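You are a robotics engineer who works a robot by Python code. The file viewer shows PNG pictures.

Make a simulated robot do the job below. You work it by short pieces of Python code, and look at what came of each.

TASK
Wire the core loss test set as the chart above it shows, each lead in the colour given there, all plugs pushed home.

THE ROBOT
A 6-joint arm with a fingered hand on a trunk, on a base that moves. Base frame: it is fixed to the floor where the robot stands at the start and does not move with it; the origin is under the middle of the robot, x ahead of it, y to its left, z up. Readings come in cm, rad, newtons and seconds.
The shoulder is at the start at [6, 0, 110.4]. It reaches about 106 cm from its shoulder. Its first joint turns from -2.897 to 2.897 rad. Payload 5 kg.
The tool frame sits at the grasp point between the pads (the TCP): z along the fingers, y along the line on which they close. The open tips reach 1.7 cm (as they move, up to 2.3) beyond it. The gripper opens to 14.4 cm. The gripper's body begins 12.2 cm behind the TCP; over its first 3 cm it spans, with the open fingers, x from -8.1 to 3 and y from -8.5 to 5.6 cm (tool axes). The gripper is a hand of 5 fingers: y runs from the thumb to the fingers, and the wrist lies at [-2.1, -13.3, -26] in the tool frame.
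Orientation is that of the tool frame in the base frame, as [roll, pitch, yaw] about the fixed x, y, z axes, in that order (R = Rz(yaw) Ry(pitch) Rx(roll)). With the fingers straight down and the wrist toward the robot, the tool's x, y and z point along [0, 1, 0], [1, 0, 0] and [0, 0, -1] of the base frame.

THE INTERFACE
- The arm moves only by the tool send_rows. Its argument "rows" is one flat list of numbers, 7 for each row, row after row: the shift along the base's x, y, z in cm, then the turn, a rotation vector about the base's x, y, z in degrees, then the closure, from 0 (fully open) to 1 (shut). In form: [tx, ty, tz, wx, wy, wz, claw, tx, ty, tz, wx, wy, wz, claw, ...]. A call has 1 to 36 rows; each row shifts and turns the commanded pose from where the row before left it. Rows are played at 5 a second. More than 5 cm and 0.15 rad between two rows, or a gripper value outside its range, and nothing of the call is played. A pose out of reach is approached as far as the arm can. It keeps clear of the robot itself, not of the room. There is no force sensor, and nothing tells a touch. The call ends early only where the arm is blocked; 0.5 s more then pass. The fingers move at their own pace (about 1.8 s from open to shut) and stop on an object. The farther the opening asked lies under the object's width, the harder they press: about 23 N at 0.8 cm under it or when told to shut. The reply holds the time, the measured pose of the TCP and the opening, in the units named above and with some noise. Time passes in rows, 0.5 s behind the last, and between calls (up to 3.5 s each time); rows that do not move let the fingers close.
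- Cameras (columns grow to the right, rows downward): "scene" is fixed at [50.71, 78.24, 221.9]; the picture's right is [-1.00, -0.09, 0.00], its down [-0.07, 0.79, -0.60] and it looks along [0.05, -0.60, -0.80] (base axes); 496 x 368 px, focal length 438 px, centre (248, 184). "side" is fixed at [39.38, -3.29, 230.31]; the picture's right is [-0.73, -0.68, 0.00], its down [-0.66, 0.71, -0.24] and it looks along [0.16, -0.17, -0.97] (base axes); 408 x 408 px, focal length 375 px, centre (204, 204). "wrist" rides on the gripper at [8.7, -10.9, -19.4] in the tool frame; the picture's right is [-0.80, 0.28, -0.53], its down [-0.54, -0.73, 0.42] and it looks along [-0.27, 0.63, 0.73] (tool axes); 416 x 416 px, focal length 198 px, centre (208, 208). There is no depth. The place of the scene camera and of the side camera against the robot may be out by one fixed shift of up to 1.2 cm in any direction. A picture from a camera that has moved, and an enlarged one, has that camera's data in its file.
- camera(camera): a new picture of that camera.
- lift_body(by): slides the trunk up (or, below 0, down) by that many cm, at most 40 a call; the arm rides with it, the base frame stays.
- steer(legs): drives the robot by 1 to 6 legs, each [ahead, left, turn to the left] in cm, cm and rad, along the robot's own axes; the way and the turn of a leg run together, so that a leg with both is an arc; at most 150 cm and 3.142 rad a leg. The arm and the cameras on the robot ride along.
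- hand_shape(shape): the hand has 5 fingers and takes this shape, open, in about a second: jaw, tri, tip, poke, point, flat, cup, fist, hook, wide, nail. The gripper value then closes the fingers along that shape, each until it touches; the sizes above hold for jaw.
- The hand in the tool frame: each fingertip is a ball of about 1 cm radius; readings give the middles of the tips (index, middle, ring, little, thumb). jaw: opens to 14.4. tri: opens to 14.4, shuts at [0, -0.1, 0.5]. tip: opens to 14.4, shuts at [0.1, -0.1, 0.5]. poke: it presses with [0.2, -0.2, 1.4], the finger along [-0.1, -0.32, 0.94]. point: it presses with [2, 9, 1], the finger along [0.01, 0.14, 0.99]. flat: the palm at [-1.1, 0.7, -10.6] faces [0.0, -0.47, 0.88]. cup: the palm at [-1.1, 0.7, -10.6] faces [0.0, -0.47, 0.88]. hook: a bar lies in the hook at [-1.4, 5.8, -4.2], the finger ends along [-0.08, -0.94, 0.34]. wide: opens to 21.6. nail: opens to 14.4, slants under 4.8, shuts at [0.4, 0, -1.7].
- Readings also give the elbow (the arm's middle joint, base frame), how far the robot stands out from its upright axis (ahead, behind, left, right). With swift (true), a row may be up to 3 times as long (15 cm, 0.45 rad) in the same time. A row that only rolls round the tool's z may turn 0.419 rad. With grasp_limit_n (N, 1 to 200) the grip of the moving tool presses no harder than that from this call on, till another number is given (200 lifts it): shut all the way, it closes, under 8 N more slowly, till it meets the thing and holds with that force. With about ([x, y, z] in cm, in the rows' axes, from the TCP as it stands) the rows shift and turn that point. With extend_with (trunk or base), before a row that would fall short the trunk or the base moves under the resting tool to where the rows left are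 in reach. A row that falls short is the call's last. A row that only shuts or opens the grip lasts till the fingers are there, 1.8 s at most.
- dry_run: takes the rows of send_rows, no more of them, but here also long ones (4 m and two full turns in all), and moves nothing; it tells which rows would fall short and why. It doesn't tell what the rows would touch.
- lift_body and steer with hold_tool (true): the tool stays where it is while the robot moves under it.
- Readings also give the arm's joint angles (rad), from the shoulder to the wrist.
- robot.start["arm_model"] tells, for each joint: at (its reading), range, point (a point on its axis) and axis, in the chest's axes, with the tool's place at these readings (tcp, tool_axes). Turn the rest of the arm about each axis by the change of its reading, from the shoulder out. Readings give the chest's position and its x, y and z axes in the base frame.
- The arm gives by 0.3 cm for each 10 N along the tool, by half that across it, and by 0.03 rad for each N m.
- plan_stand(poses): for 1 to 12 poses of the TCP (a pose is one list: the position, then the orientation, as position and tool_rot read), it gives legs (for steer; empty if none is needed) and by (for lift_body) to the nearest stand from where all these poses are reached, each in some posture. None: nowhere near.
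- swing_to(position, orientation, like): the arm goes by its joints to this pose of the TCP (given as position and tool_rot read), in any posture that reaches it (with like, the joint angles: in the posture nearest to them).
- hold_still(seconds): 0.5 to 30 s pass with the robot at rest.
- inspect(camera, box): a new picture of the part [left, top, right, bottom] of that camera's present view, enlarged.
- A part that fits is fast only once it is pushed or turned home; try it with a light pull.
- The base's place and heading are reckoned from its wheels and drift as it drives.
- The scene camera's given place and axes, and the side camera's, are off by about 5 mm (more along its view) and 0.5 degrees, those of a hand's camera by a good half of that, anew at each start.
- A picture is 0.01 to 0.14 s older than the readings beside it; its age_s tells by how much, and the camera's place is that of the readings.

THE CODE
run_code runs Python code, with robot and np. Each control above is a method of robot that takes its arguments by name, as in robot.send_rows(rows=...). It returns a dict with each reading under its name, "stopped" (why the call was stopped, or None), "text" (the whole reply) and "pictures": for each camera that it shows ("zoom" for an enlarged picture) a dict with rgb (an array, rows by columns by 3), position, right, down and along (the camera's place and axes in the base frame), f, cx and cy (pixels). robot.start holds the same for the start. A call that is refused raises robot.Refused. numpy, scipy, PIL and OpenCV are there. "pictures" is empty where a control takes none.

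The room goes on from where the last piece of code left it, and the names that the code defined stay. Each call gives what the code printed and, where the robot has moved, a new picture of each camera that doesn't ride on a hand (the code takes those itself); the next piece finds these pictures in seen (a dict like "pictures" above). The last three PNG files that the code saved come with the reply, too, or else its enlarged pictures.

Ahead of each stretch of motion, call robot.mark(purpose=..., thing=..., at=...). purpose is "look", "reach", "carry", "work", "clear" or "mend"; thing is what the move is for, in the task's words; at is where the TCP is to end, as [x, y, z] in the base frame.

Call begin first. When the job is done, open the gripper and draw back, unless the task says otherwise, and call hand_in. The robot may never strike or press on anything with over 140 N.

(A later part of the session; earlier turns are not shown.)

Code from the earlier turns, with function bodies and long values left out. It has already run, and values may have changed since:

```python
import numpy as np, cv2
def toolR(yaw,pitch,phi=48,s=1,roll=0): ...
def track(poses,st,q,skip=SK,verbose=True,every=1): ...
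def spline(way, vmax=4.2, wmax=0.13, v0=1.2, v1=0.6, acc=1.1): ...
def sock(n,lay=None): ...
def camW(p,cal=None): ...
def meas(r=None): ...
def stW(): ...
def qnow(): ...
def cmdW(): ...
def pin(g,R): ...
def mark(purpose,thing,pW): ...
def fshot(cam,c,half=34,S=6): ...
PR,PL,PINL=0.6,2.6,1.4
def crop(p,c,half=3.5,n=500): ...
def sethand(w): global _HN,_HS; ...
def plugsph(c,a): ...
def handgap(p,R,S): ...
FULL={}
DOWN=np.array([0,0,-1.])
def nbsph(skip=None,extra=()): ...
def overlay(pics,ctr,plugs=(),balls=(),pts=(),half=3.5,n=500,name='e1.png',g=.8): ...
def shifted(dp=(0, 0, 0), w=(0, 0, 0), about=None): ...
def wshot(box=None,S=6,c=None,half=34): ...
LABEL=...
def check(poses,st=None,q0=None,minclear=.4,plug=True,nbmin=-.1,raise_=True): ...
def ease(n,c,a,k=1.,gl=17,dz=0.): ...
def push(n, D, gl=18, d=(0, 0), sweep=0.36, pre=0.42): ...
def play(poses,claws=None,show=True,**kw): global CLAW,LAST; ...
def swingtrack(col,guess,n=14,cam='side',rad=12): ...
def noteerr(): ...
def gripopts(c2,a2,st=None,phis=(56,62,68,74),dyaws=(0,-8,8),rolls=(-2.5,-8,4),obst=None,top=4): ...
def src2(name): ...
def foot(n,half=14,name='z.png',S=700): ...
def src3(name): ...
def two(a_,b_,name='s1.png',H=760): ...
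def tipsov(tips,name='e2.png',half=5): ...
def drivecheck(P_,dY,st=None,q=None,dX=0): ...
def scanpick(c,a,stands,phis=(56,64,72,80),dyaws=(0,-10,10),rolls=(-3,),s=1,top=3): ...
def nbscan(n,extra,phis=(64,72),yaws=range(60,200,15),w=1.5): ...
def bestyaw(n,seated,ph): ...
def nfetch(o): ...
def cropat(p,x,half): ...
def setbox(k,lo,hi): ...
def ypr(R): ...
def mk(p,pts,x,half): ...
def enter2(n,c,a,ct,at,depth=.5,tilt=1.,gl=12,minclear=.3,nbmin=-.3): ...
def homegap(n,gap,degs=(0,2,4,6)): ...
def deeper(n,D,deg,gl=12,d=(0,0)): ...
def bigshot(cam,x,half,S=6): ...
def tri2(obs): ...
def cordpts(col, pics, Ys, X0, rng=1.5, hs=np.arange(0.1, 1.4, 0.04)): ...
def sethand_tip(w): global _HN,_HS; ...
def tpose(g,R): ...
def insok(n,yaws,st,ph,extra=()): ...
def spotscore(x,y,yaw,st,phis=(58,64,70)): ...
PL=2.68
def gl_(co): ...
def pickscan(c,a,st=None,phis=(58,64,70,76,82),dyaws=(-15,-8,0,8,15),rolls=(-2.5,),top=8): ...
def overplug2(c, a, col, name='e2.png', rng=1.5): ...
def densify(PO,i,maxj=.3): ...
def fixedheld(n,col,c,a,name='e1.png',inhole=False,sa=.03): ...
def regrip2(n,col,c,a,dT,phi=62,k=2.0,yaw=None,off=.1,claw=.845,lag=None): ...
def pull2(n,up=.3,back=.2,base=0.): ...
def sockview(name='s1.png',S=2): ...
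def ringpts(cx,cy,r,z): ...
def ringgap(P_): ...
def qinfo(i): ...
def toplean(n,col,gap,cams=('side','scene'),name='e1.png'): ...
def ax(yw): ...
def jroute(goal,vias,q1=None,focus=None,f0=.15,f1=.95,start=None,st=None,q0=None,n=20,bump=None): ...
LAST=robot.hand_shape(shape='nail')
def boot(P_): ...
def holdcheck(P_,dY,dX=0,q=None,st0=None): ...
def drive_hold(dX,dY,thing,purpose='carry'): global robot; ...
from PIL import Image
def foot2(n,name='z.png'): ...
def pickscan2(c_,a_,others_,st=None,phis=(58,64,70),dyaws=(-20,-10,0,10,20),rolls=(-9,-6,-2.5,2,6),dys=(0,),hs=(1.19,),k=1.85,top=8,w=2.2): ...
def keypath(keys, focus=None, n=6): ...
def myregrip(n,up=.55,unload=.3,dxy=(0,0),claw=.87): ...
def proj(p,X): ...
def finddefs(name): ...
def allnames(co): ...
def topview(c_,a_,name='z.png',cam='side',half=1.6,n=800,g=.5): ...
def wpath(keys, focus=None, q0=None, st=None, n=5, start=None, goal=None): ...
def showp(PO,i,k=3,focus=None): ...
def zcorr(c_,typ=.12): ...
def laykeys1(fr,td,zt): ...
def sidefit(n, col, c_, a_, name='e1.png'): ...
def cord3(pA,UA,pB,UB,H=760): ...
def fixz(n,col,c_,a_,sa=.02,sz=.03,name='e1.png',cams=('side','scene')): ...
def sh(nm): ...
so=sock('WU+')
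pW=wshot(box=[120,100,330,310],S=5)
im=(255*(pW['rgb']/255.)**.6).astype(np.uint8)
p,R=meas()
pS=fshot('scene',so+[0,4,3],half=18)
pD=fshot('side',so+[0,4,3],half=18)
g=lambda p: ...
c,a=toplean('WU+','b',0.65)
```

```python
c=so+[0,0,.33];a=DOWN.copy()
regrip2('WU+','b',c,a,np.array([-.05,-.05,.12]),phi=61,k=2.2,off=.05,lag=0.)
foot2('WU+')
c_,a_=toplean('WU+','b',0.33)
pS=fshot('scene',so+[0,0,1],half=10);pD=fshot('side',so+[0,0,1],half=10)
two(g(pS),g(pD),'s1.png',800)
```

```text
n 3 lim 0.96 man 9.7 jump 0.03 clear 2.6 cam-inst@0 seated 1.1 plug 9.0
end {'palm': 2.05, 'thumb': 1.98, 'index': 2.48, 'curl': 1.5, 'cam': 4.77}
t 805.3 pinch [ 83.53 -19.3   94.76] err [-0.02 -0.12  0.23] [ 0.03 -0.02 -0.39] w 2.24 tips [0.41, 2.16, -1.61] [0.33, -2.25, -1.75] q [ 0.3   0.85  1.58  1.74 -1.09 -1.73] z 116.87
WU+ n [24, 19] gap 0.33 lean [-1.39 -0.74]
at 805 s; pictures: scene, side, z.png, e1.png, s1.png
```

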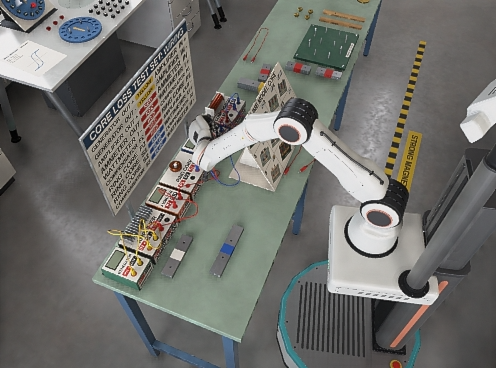

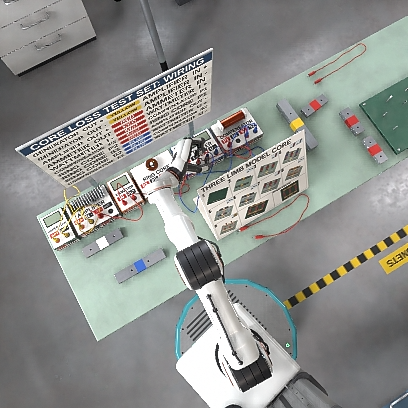

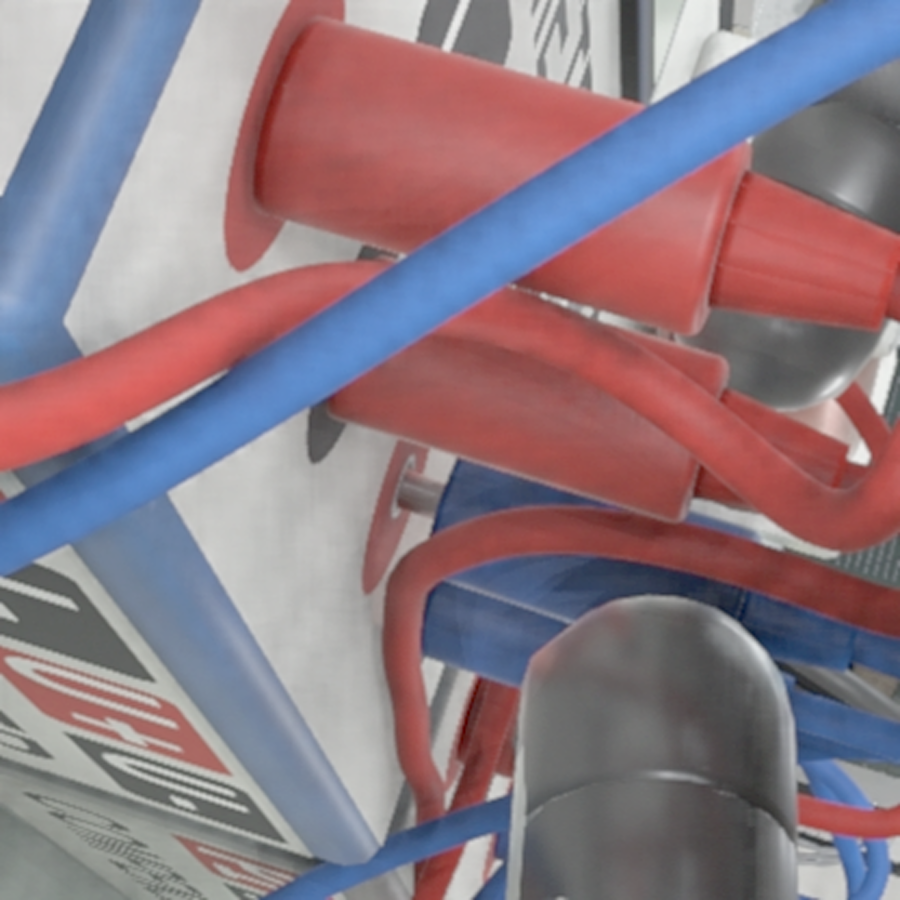

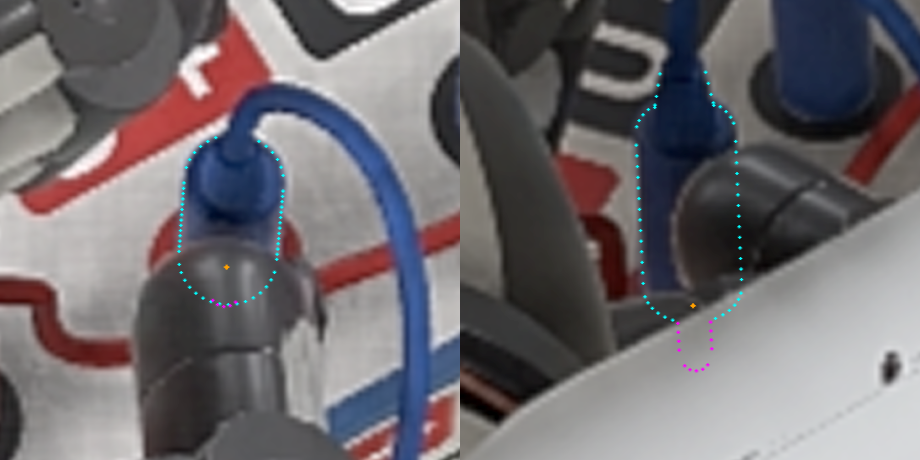

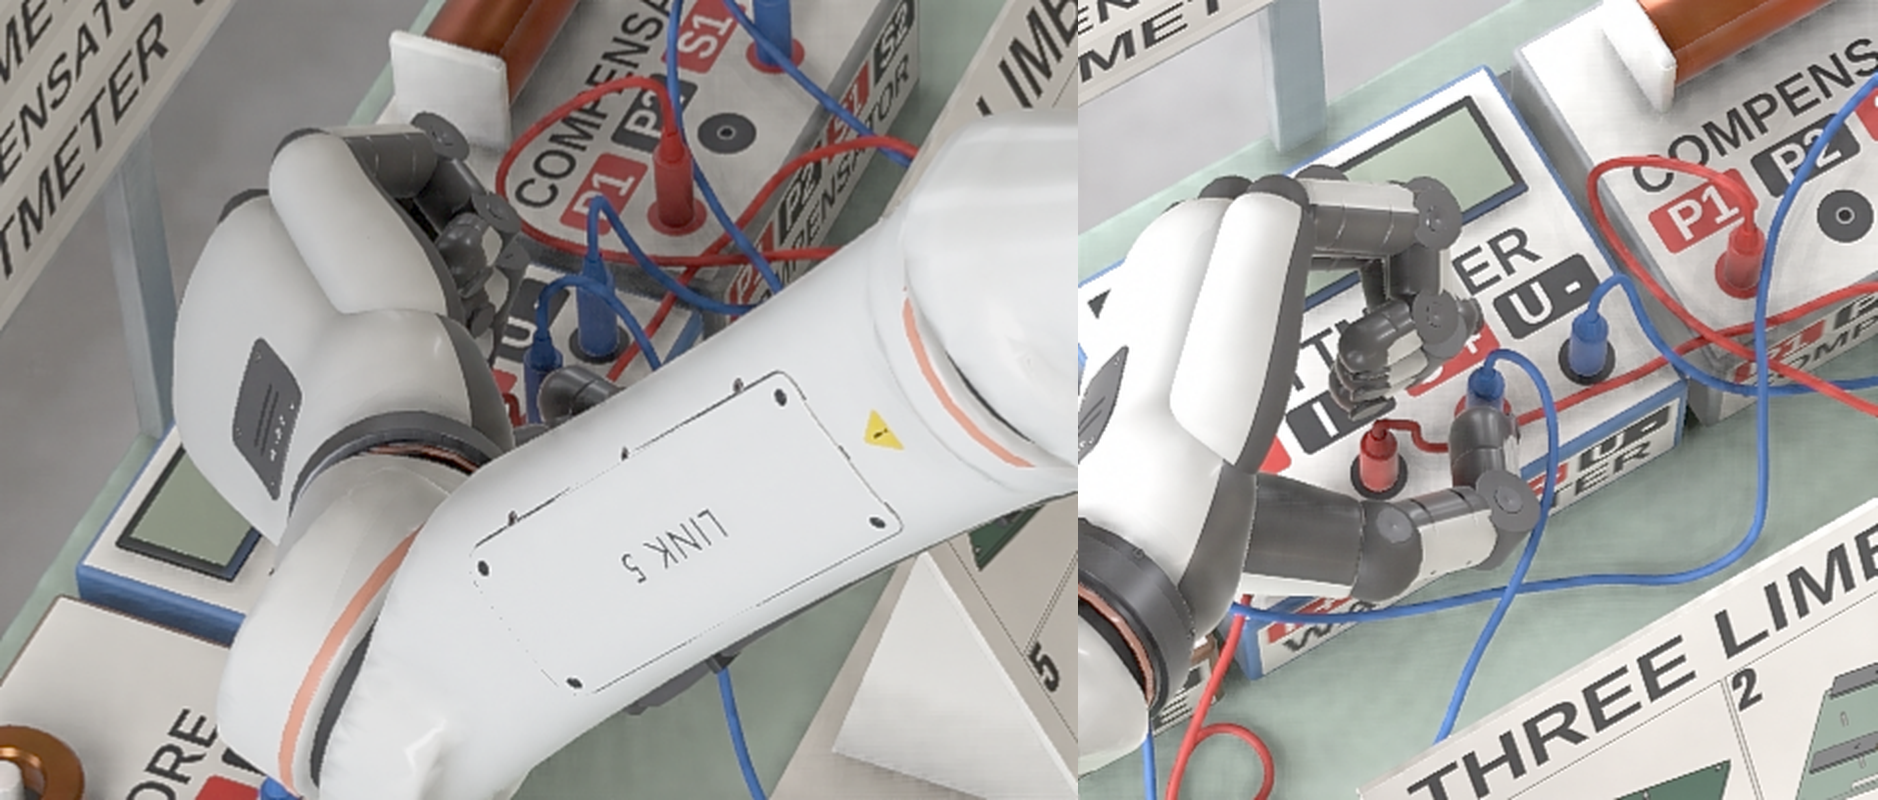

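```python
for nm in ['cord3','pp','pin','toolR','handsph','sethand','plugsph']:
    sh(nm);print('--')
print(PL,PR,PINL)
pw=wshot(c=sock('WU+')+[0,0,1.5],half=14,S=6);ps=fshot('side',so+[0,1,1],half=10)
qw=crop(pw,so+[0,1,2],4,800);qs=crop(ps,so+[0,1,1],4,800)
two(g(qs),g(qw),'s1.png',800)
```

```text
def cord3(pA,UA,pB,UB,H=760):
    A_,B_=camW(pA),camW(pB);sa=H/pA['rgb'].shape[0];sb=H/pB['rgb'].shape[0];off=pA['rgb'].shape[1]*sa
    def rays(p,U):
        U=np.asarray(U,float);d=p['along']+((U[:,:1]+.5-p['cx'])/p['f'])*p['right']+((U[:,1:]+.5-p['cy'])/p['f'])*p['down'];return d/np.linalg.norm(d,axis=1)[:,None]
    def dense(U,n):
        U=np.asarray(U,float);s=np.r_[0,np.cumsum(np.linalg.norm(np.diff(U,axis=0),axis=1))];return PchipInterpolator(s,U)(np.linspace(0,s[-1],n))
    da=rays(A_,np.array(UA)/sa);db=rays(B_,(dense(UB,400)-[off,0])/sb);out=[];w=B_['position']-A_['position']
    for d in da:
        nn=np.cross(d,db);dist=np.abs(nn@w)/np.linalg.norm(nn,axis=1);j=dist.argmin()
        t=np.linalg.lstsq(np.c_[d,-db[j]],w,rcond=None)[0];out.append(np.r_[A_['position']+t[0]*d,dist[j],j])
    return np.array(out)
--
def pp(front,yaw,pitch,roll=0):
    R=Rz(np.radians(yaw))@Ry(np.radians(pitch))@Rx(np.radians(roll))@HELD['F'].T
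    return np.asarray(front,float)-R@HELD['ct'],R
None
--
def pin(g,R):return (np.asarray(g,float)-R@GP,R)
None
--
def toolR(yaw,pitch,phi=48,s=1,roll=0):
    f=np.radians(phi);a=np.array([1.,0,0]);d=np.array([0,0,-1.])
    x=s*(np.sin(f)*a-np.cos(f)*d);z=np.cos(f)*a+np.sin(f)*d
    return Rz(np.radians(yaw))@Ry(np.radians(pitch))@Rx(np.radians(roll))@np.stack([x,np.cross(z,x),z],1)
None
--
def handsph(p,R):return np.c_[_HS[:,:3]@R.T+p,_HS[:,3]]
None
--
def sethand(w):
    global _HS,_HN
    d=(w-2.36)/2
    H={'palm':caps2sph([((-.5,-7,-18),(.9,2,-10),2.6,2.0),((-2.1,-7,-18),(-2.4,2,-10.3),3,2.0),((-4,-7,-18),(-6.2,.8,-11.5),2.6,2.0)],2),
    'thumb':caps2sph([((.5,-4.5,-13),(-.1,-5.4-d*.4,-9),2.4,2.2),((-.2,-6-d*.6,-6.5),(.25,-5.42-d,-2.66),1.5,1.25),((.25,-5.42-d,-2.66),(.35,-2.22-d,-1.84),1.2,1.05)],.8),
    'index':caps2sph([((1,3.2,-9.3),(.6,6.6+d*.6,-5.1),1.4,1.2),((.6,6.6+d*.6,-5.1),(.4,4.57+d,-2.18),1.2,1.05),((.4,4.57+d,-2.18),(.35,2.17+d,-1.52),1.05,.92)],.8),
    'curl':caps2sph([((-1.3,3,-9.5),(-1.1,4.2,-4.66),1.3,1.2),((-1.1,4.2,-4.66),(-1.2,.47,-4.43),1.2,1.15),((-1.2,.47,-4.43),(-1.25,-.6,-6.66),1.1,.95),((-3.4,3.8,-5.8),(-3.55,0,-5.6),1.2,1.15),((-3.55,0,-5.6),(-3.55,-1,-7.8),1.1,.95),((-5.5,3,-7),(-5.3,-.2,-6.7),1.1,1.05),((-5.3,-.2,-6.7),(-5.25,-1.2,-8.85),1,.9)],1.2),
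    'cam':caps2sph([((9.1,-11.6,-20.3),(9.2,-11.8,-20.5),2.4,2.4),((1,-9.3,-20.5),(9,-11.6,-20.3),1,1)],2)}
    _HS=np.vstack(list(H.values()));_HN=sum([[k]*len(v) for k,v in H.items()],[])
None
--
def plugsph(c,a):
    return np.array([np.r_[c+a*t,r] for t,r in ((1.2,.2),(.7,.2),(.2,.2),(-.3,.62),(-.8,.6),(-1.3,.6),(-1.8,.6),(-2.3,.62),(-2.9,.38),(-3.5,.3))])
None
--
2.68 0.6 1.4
at 805 s; pictures: s1.png
```

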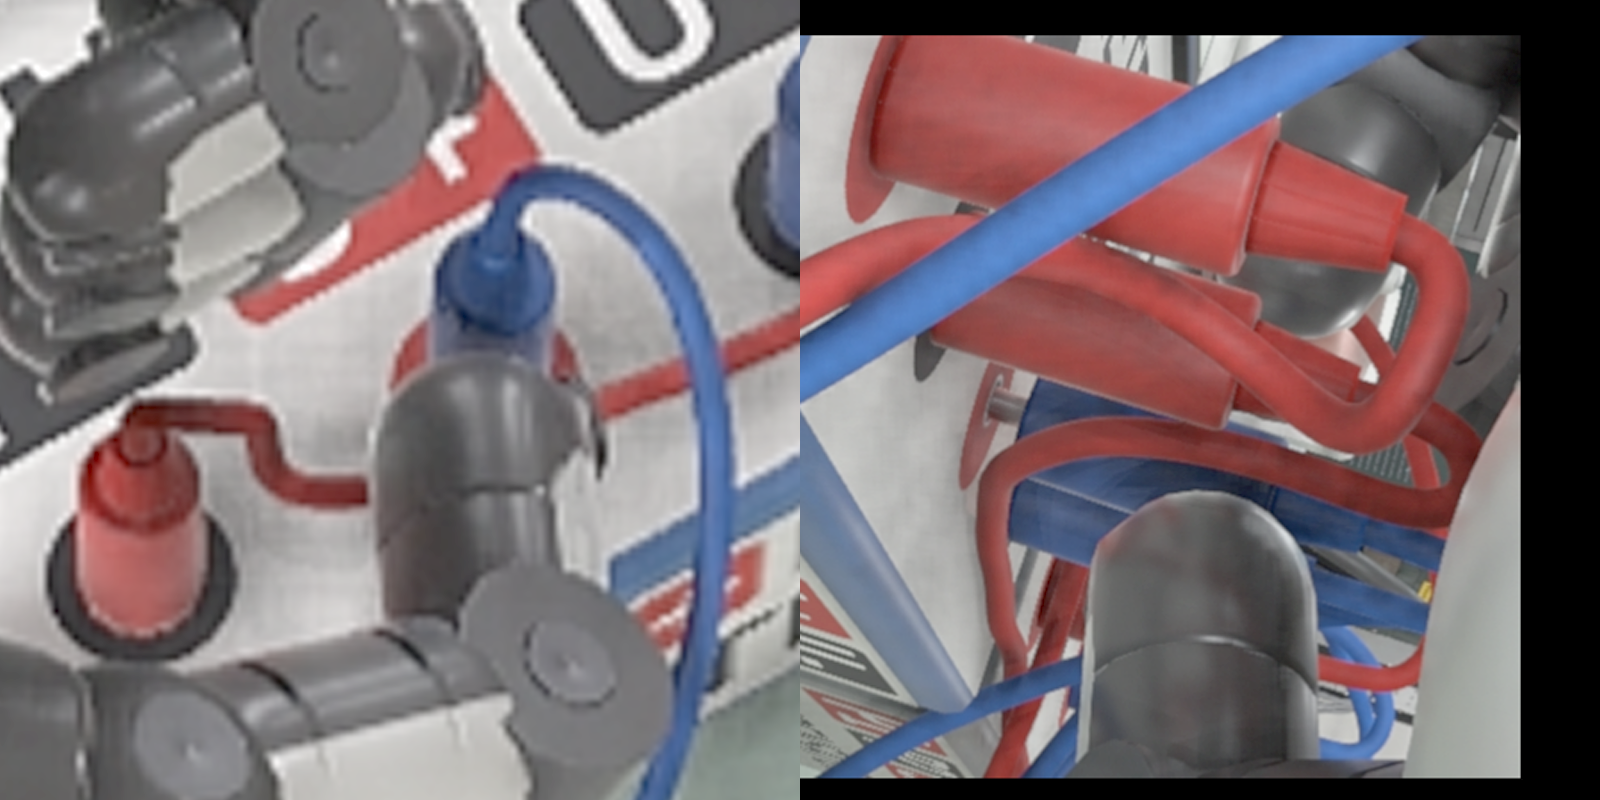

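```python
UA=[(170,412),(215,413),(250,418),(268,450),(290,485),(330,492),(365,491),(605,402),(680,372),(790,327)]
UB=[(1440,410),(1470,460),(1440,508),(1380,500),(1300,470),(1200,440),(1130,434),(1060,445),(1010,468),(992,510),(995,580),(1003,640),(1015,680)]
X=cord3(qs,UA,qw,UB,H=800);print(X-np.r_[so,0,0])
NB=np.vstack([plugsph(sock(n),DOWN)[3:] for n in FULL]+[plugsph(so+[0,0,.33],DOWN)[3:]])
print(ypr(cmdW()[1]))
for w in (2.2,.2):
  sethand(w)
  for phi in (45,52,60):
    for yaw in (70,80,90):
        o=[]
        for dx in (-.6,-1.3,-2.0):
            P_=pin(so+[dx,2.0,1.35],toolR(yaw,90,phi));gg=handgap(*P_,NB);k=min(gg,key=gg.get);o.append('%s %.2f'%(k,gg[k]))
        i=track([P_],stW(),qnow(),verbose=False)
        print(w,phi,yaw,o,'env %.1f %s-%s'%i['clear'][:3],'lim',round(i['lim'],2))
```

```text
[[ -0.05   3.62   4.28   0.11   0.  ]
 [ -0.39   3.31   4.62   0.    28.  ]
 [ -0.61   3.04   4.63   0.01  43.  ]
 [ -0.88   2.99   4.29   0.    72.  ]
 [ -0.78   2.71   2.7    0.   162.  ]
 [ -0.77   2.25   1.85   0.   208.  ]
 [ -0.79   1.86   1.4    0.   231.  ]
 [ -0.78  -0.94   0.13   0.01 286.  ]
 [ -0.83  -1.79  -0.07   0.   297.  ]
 [ -0.91  -3.03  -0.26   0.01 311.  ]]
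(76, 90, 0)
2.2 45 70 ['curl 0.22', 'index -0.18', 'index -0.36'] env 3.6 thumb-card lim 0.91
2.2 45 80 ['curl 0.11', 'index 0.19', 'index -0.00'] env 1.2 wrist-card lim 0.8
2.2 45 90 ['curl 0.03', 'curl -0.01', 'curl -0.01'] env -1.6 wrist-card lim 0.71
2.2 52 70 ['curl -0.11', 'index -0.19', 'index -0.37'] env 3.7 thumb-card lim 0.94
2.2 52 80 ['curl -0.25', 'curl -0.13', 'curl -0.13'] env 2.2 wrist-card lim 0.81
2.2 52 90 ['curl -0.33', 'curl -0.37', 'curl -0.35'] env -0.4 wrist-card lim 0.7
2.2 60 70 ['curl -0.45', 'curl -0.52', 'index -0.38'] env 2.1 cam-inst lim 0.98
2.2 60 80 ['curl -0.65', 'curl -0.52', 'curl -0.56'] env 3.0 palm-inst lim 0.83
2.2 60 90 ['curl -0.74', 'curl -0.77', 'curl -0.71'] env 0.5 wrist-card lim 0.71
0.2 45 70 ['index 0.04', 'index -0.09', 'index -0.23'] env 3.8 wrist-card lim 0.91
0.2 45 80 ['curl 0.11', 'index 0.18', 'index 0.18'] env 1.2 wrist-card lim 0.8
0.2 45 90 ['curl 0.03', 'curl -0.01', 'curl -0.01'] env -1.6 wrist-card lim 0.71
0.2 52 70 ['curl -0.11', 'index -0.09', 'index -0.22'] env 4.0 palm-inst lim 0.94
0.2 52 80 ['curl -0.25', 'curl -0.13', 'curl -0.13'] env 2.2 wrist-card lim 0.81
0.2 52 90 ['curl -0.33', 'curl -0.37', 'curl -0.35'] env -0.4 wrist-card lim 0.7
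0.2 60 70 ['curl -0.45', 'curl -0.52', 'curl -0.35'] env 2.1 cam-inst lim 0.98
0.2 60 80 ['curl -0.65', 'curl -0.52', 'curl -0.56'] env 3.0 palm-inst lim 0.83
0.2 60 90 ['curl -0.74', 'curl -0.77', 'curl -0.71'] env 0.5 wrist-card lim 0.71
at 805 s; pictures: none, as the robot has not moved
```

```python
sethand(2.2)
mark('work','plug into '+LABEL['WU+'],cmdW()[0])
play([cmdW()]*2,1.0,grasp_limit_n=10)
push('WU+',.45,gl=19,sweep=.3)
foot2('WU+')
c,a=toplean('WU+','b',0.15)
```

```text
t 807.2 pinch [ 83.53 -19.29  94.79] err [-0.02 -0.11  0.26] [ 0.06 -0.15 -0.41] w 0.29 tips [0.54, 0.8, -1.66] [0.38, -1.71, -1.85] q [ 0.3   0.85  1.58  1.75 -1.09 -1.74] z 116.87
t 808.7 pinch [ 83.67 -18.95  94.58] err [0.42 0.17 0.91] [ 0.16 -1.08 -0.58] w 0.07 tips [1.45, 0.46, -1.68] [0.25, -1.71, -1.77] q [ 0.29  0.85  1.58  1.73 -1.1  -1.7 ] z 116.87
WU+ n [23, 20] gap 0.17 lean [ 0.76 -5.67]
at 809 s; pictures: scene, side, z.png, e1.png
```

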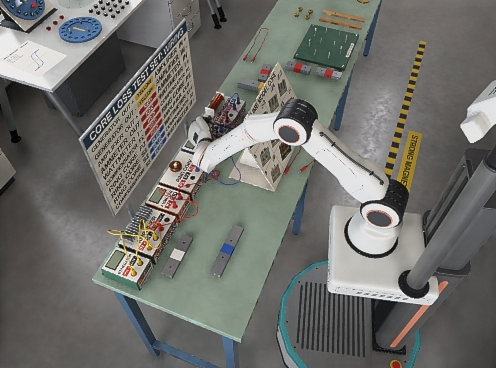

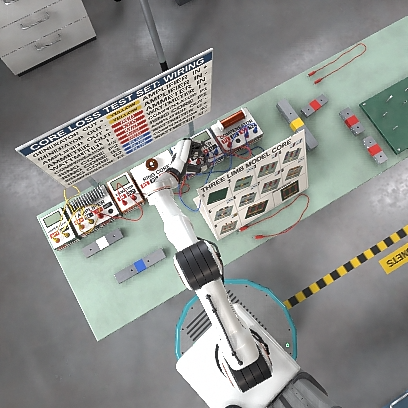

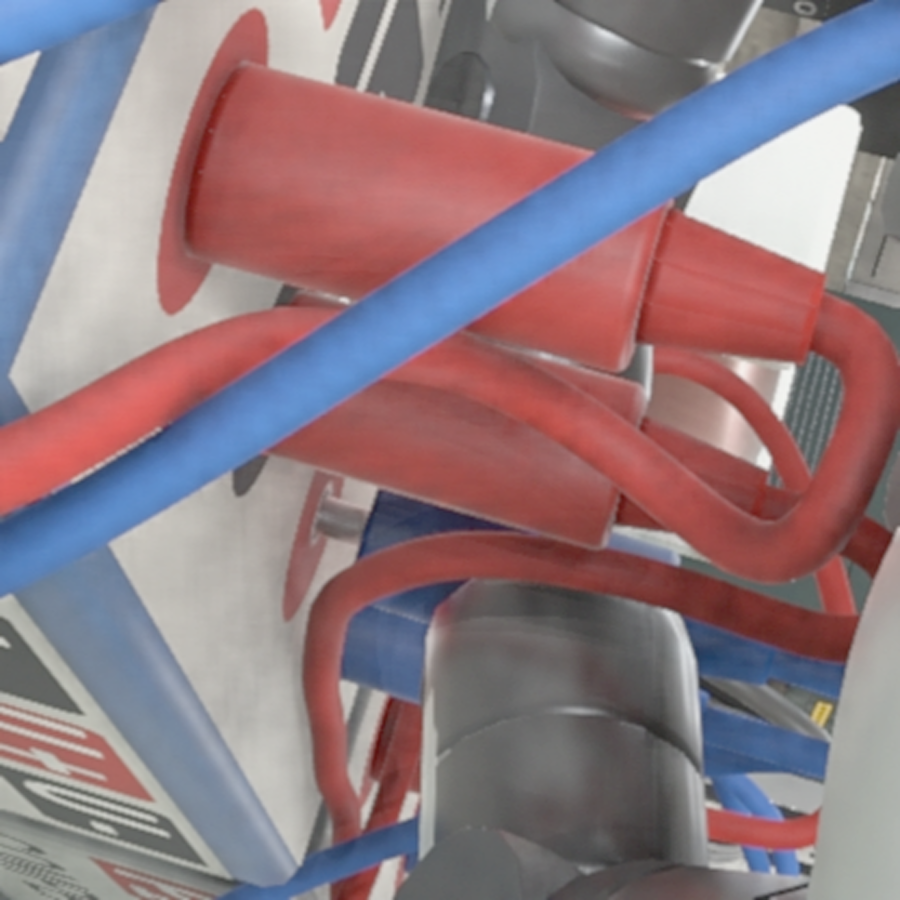

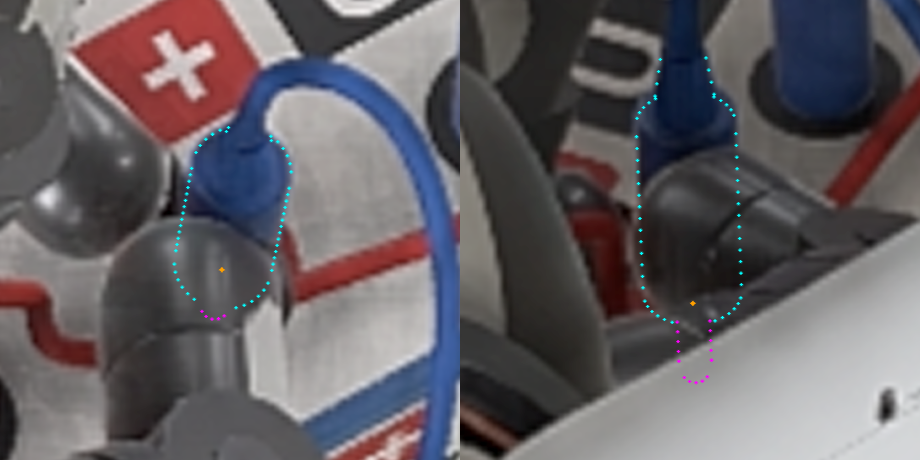

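```python
mark('mend','plug in '+LABEL['WU+'],cmdW()[0]+[0,0,.8])
play([shifted([.1,0,.35]),shifted([.25,0,.6]),shifted([.3,0,.7]),shifted([.3,0,.75]),shifted([.3,0,.8])],[1,.9,.68,.68,.68],grasp_limit_n=6)
print(LAST['fingertips'])
foot2('WU+')
ps=fshot('side',so+[0,0,1],half=10);pS=fshot('scene',so+[0,0,1],half=10)
two(g(crop(ps,so+[0,0,.5],3,800)),g(crop(pS,so+[0,0,.5],3,800)),'s1.png',800)
```

```text
t 810.3 pinch [ 83.33 -19.34  94.42] err [-0.23 -0.23 -0.04] [ 0.05 -0.17 -0.53] w 4.43 tips [0.48, 3.41, -1.61] [0.18, -3.48, -1.72] q [ 0.3   0.85  1.58  1.74 -1.09 -1.72] z 116.76
[[0.48, 3.41, -1.61], [-1.21, -0.51, -6.91], [-3.48, -0.98, -8.22], [-5.23, -1.11, -9.06], [0.18, -3.48, -1.72]]
at 810 s; pictures: scene, side, z.png, s1.png
```

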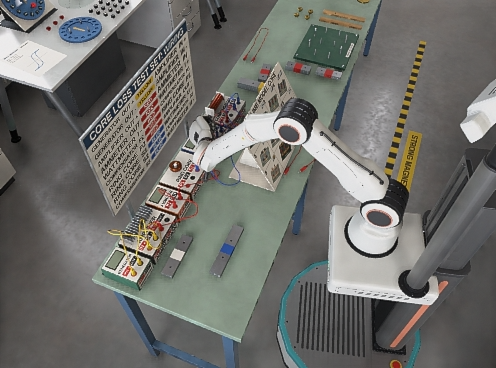

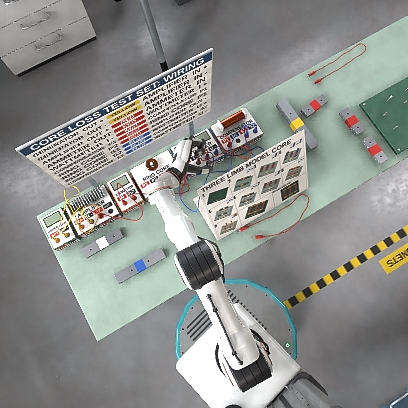

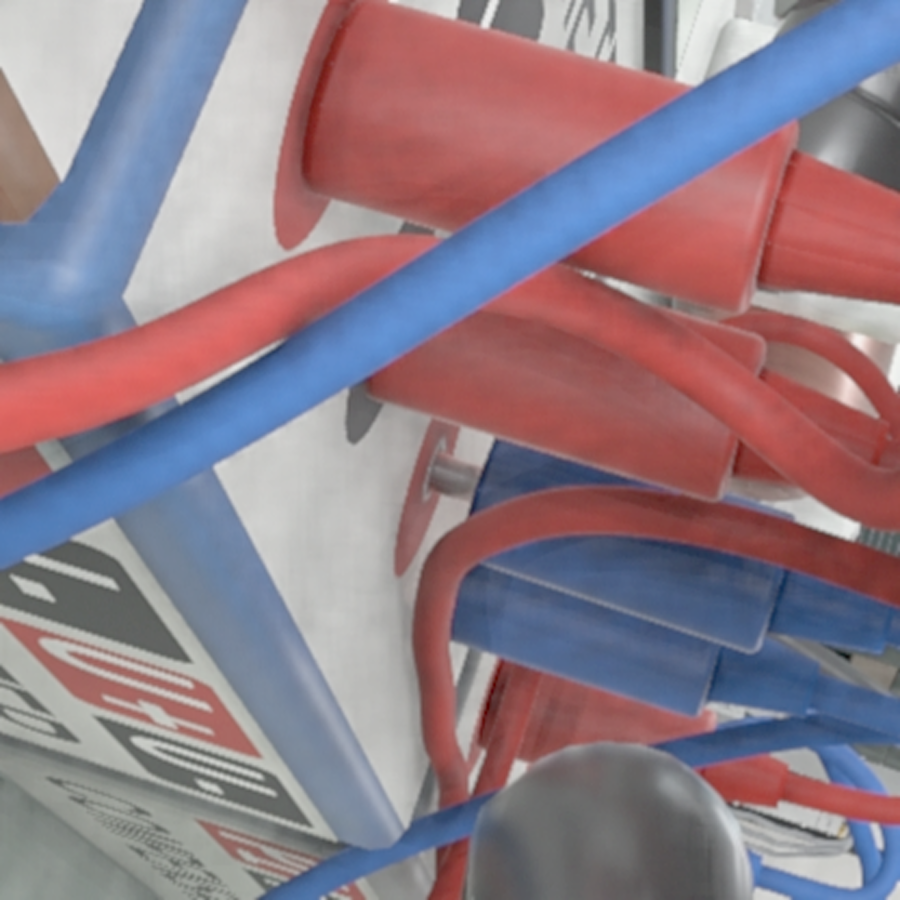

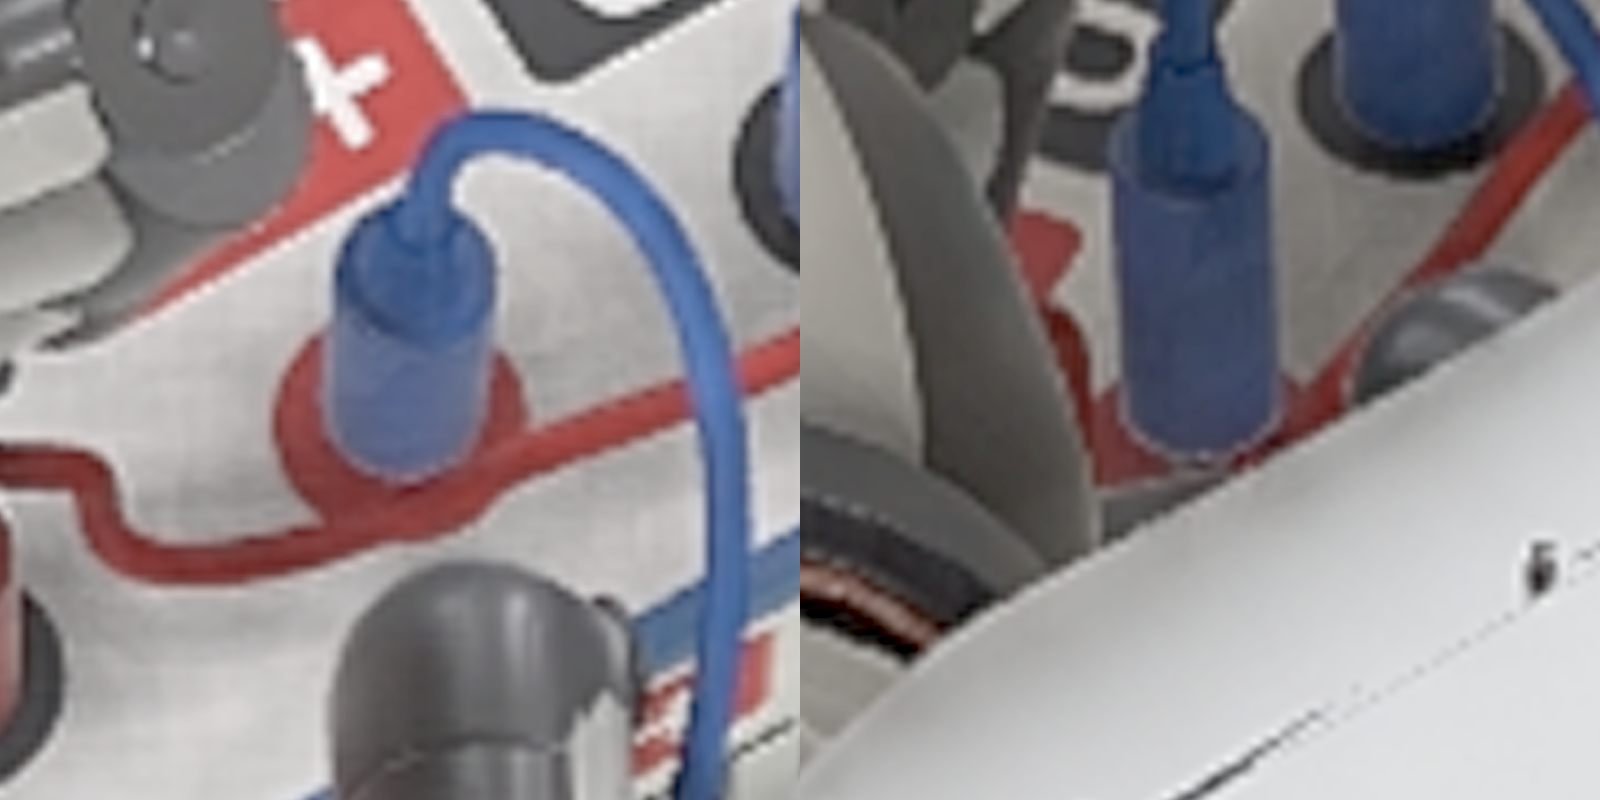

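```python
p,R=meas();th=p+R@np.array([.25,-3.45,-1.75]);print('thumb',th-so)
overlay([ps,pS],so+[0,0,.5],[(so+[0,0,.33],DOWN)],balls=[th],half=3,n=700,g=.6,name='e1.png')
qs=crop(ps,so+[0,0,.5],3,800);W_=camW(qs)
def onz(pw,u,v,z):
    d=pw['along']+((u+.5-pw['cx'])/pw['f'])*pw['right']+((v+.5-pw['cy'])/pw['f'])*pw['down'];return pw['position']+d*(z-pw['position'][2])/d[2]
for u,v in [(400,418),(430,495),(530,450),(650,405),(780,358)]:print(onz(W_,u,v,so[2]+(.0 if u==400 else .15))-so)
sethand(4.5)
def thpose(x,y,h,yaw,phi):
    R=toolR(yaw,90,phi);return (so+[x,y,h]-R@np.array([.25,-3.45,-1.75]),R)
NB=np.vstack([plugsph(sock(n),DOWN)[3:] for n in FULL]+[plugsph(so+[0,0,.33],DOWN)[3:]])
for phi in (54,61):
  for yaw in (64,70,76):
    o=[]
    for x in (-.65,-1.5,-2.4):
        P_=thpose(x,-2.05,1.15,yaw,phi);gg=handgap(*P_,NB);k=min(gg,key=gg.get);o.append('%s %.2f c%.2f p%.2f'%(k,gg[k],gg['curl'],gg['palm']))
    i=track([P_],stW(),qnow(),verbose=False)
    print(phi,yaw,o,'env %.1f %s-%s'%i['clear'][:3],'lim',round(i['lim'],2))
```

```text
thumb [-3.29  0.76  2.43]
[ 0.03 -0.03  0.  ]
[-0.66  0.12  0.15]
[-0.73 -0.71  0.15]
[-0.88 -1.67  0.15]
[-1.05 -2.71  0.15]
54 64 ['cam -0.43 c2.29 p4.15', 'cam -0.61 c1.54 p3.64', 'cam -0.44 c0.81 p2.95'] env 2.5 cam-inst lim 0.86
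54 70 ['cam -0.16 c2.15 p3.55', 'thumb 0.34 c1.38 p3.17', 'curl 0.63 c0.63 p2.54'] env 2.1 fore-card lim 1.0
54 76 ['thumb 0.21 c1.94 p3.08', 'thumb 0.71 c1.15 p2.65', 'curl 0.38 c0.38 p2.17'] env 1.2 fore-card lim 1.01
61 64 ['thumb -0.94 c2.37 p3.39', 'cam -1.18 c1.56 p2.78', 'cam -1.05 c0.75 p2.22'] env 0.0 cam-inst lim 0.88
61 70 ['thumb -0.75 c2.15 p2.64', 'thumb -0.24 c1.32 p2.13', 'thumb 0.15 c0.48 p1.71'] env 0.1 cam-inst lim 1.02
61 76 ['thumb -0.36 c1.93 p2.04', 'thumb 0.12 c1.11 p1.60', 'curl 0.26 c0.26 p1.13'] env 1.3 cam-inst lim 1.03
at 810 s; pictures: e1.png
```

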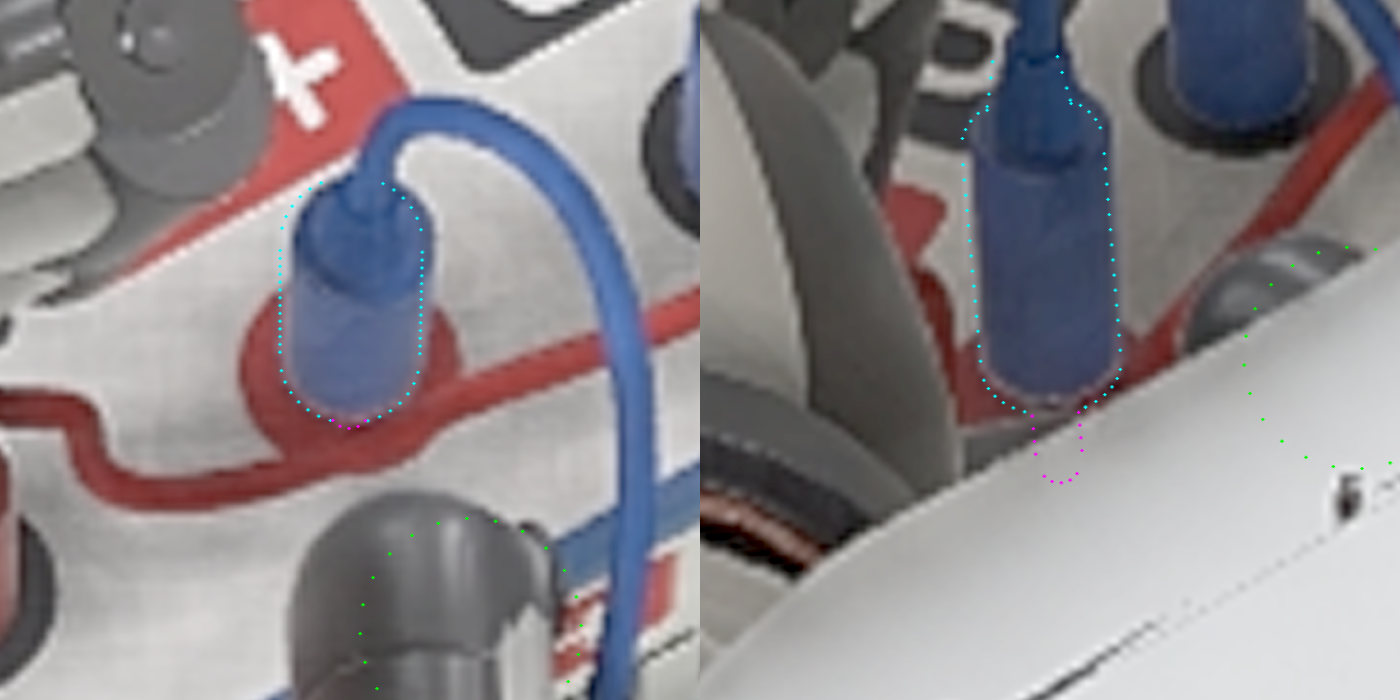

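```python
for phi in (48,51,54,57):
  for yaw in (72,75,78):
    o=[]
    for x,y in ((-.75,-2.0),(-1.05,-2.4),(-2.4,-2.0),(-2.7,-2.4)):
        P_=thpose(x,y,1.2,yaw,phi);gg=handgap(*P_,NB);k=min(gg,key=gg.get);o.append('%s %.2f'%(k,gg[k]))
    i=track([P_],stW(),qnow(),verbose=False)
    print(phi,yaw,o,'env %.1f %s-%s'%i['clear'][:3],'lim',round(i['lim'],2))
sh('spline');sh('dry');sh('showp');sh('mark')
```

```text
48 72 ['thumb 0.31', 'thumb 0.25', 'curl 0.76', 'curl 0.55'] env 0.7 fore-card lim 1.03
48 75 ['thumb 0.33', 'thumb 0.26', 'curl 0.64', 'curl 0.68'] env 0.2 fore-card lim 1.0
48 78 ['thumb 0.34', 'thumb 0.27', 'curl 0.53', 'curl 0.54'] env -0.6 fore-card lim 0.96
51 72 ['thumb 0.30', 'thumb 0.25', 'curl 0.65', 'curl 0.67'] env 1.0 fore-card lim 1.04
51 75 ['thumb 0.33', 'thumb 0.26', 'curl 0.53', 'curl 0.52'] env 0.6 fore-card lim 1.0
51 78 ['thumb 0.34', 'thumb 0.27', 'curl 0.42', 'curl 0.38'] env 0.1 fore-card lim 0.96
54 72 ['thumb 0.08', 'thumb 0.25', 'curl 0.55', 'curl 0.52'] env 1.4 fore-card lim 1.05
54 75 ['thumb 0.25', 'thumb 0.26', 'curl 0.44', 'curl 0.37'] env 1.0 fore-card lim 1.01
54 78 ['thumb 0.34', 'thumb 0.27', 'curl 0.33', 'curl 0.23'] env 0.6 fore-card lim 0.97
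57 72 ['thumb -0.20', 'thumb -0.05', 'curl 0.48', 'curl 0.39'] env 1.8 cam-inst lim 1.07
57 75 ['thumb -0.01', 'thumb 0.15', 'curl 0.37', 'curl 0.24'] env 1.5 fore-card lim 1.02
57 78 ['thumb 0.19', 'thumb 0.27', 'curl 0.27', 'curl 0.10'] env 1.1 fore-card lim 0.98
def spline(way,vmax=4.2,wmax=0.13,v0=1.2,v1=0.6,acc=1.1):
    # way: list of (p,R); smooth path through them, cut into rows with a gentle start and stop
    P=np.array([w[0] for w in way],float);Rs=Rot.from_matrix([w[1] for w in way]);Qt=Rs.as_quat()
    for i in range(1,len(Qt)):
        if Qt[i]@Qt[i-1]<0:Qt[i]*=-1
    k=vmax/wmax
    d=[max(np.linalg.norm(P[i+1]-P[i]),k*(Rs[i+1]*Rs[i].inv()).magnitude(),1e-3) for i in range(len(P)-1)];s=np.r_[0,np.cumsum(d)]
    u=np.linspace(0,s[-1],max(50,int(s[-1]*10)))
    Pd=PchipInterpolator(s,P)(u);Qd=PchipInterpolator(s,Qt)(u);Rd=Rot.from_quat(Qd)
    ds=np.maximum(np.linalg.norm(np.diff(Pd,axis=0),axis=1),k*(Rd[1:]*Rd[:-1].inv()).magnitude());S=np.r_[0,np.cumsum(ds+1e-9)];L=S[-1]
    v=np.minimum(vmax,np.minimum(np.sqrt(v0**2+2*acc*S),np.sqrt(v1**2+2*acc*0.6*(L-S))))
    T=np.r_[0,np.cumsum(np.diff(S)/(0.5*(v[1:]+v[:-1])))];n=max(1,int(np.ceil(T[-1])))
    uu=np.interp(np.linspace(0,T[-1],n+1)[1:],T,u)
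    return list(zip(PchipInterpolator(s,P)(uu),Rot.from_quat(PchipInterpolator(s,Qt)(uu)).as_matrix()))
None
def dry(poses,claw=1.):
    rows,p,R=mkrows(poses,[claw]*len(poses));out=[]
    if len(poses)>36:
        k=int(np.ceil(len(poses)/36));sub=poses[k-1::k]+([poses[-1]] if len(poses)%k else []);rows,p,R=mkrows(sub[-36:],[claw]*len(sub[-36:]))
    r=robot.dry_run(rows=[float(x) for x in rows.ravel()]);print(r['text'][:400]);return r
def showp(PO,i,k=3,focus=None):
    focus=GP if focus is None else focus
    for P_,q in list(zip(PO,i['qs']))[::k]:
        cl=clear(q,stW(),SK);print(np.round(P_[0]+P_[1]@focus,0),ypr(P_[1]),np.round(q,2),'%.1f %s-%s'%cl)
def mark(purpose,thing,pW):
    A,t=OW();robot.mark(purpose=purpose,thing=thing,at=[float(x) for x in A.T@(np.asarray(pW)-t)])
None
at 810 s; pictures: none, as the robot has not moved
```

```python
E_=np.array([-.1,-.15,.15])
def thp(x,y,h,yaw=73.5,phi=54):
    p_,R_=thpose(x,y,h,yaw,phi);return (p_-E_,R_)
way=[thp(-3.0,-.6,2.8,75,58),thp(-2.2,-1.9,2.6,74,55),thp(-1.05,-2.25,2.0)]
PO=spline([cmdW()]+way,vmax=1.2,wmax=.04,v0=.7,v1=.4)
for P_ in PO:
    gg=handgap(P_[0]+E_,P_[1],NB);k=min(gg,key=gg.get);print(k,gg[k],end='; ')
i=check(PO,plug=False,raise_=False)
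if min(min(handgap(P_[0]+E_,P_[1],NB).values()) for P_ in PO)>.1 and i['clear'][0]>.8:
    mark('mend','red lead caught under the plug in '+LABEL['WU+'],PO[-1][0]);play(PO,.68)
    p,R=meas();th=p+R@np.array([.25,-3.45,-1.75]);print('thumb',th-so)
    ps=fshot('side',so+[0,-1,1],half=10);pS=fshot('scene',so+[0,-1,1],half=10)
    overlay([ps,pS],so+[0,-1,.5],[(so+[0,0,.33],DOWN)],balls=[th],half=3.5,n=700,g=.6,name='e1.png');foot2('WU+')
```

```text
curl 0.5; curl 0.67; thumb 1.09; thumb 0.7; thumb 0.39; n 5 lim 0.99 man 8.5 jump 0.04 clear 1.3 index-chart@4 seated 0.5 plug 9.0
t 811.7 pinch [ 85.63 -22.43  93.95] err [-0.03 -0.12  0.11] [ 0.3   0.32 -0.68] w 4.45 tips [0.24, 3.25, -1.61] [0.25, -3.32, -1.82] q [ 0.37  0.89  1.45  1.83 -0.96 -1.86] z 116.77
thumb [-0.95 -2.19  1.99]
at 812 s; pictures: scene, side, e1.png, z.png
```

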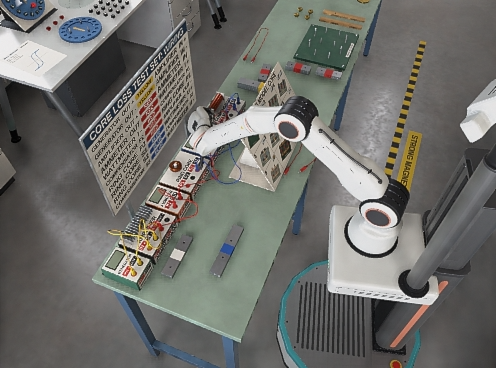

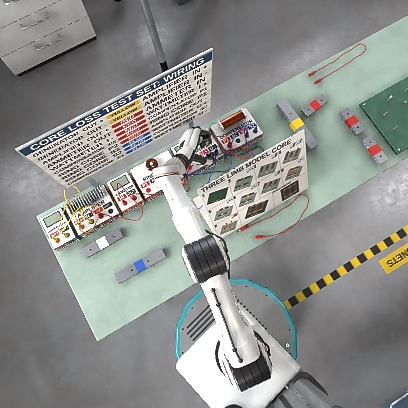

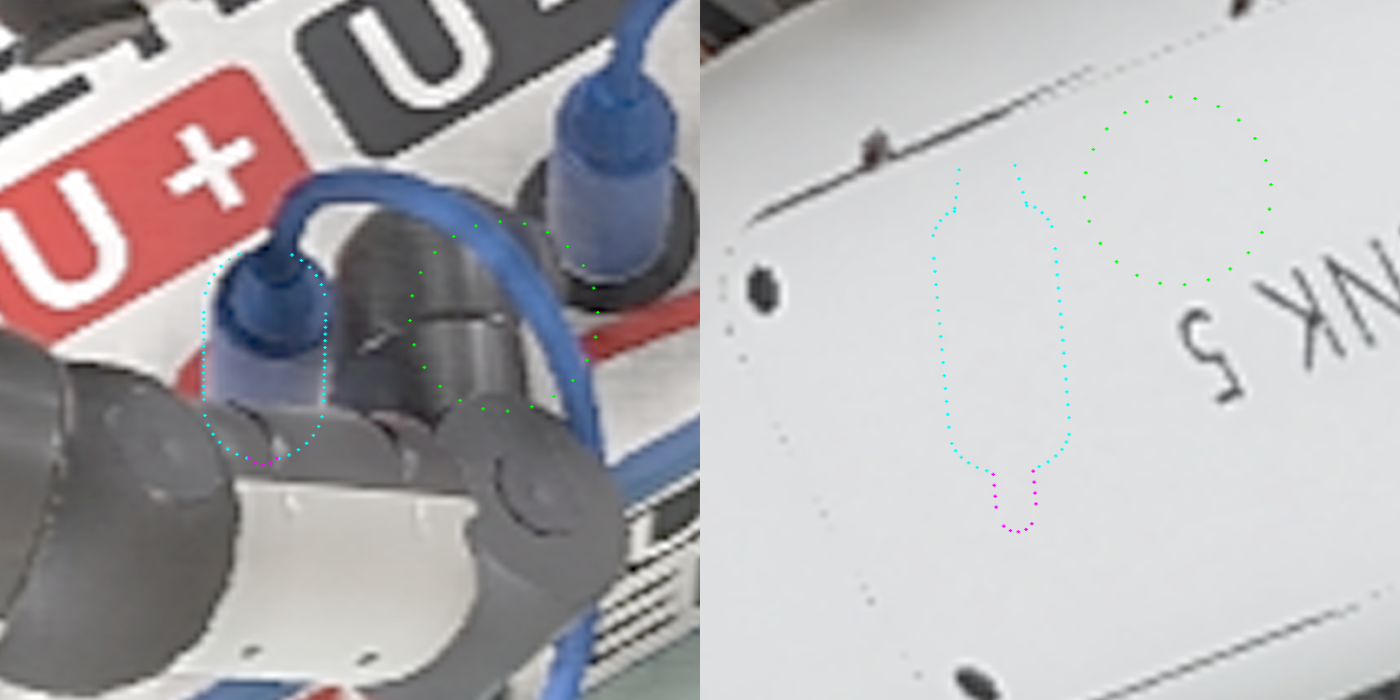

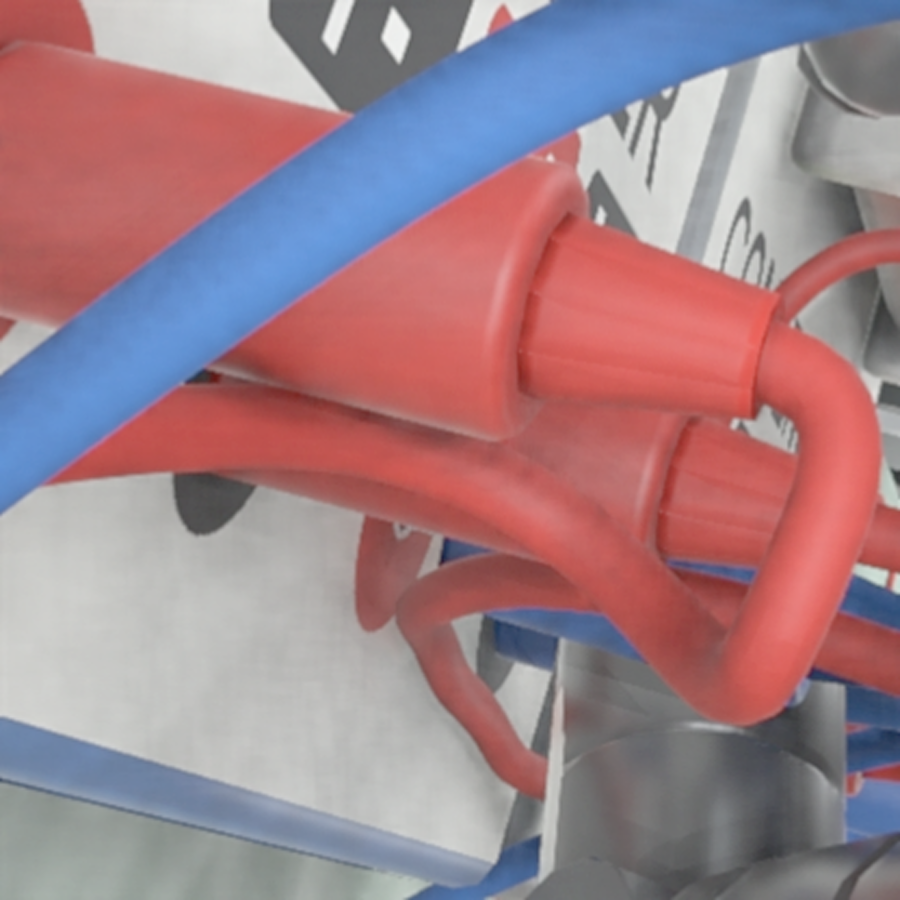

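```python
E_=np.array([-.05,-.12,.12])
PO=[thp(-.95,-2.4,1.6),thp(-.95,-2.45,1.25),thp(-1.0,-2.45,1.17),thp(-1.4,-2.45,1.17),thp(-1.9,-2.45,1.17),thp(-2.4,-2.45,1.17),thp(-2.7,-2.45,1.17),thp(-2.75,-2.4,1.5),thp(-2.9,-2.0,2.2),thp(-3.1,-1.3,2.7,74.5,56)]
print([min(handgap(P_[0]+E_,P_[1],NB).values()) for P_ in PO]);i=check(PO,plug=False,raise_=False)
mark('mend','red lead caught under the plug in '+LABEL['WU+'],PO[6][0]);play(PO,.68)
p,R=meas();th=p+R@np.array([.25,-3.45,-1.75]);print('thumb',th-so)
ps=fshot('side',so+[0,-1,1],half=10)
overlay([ps],so+[0,-1,.5],[(so+[0,0,.33],DOWN)],half=3.5,n=800,g=.6,name='e1.png');foot2('WU+')
```

```text
[0.22, 0.16, 0.19, 0.4, 0.73, 0.65, 0.46, 0.61, 0.88, 0.68]
n 10 lim 1.00 man 8.5 jump 0.03 clear 1.2 fore-card@6 seated 0.2 plug 9.0
t 814.1 pinch [ 83.55 -21.52  94.8 ] err [-0.02 -0.18  0.22] [ 0.34 -0.15 -0.44] w 4.45 tips [0.24, 3.25, -1.61] [0.25, -3.32, -1.82] q [ 0.35  0.83  1.56  1.76 -0.98 -1.79] z 116.77
thumb [-3.05 -1.34  2.81]
at 814 s; pictures: scene, side, e1.png, z.png
```

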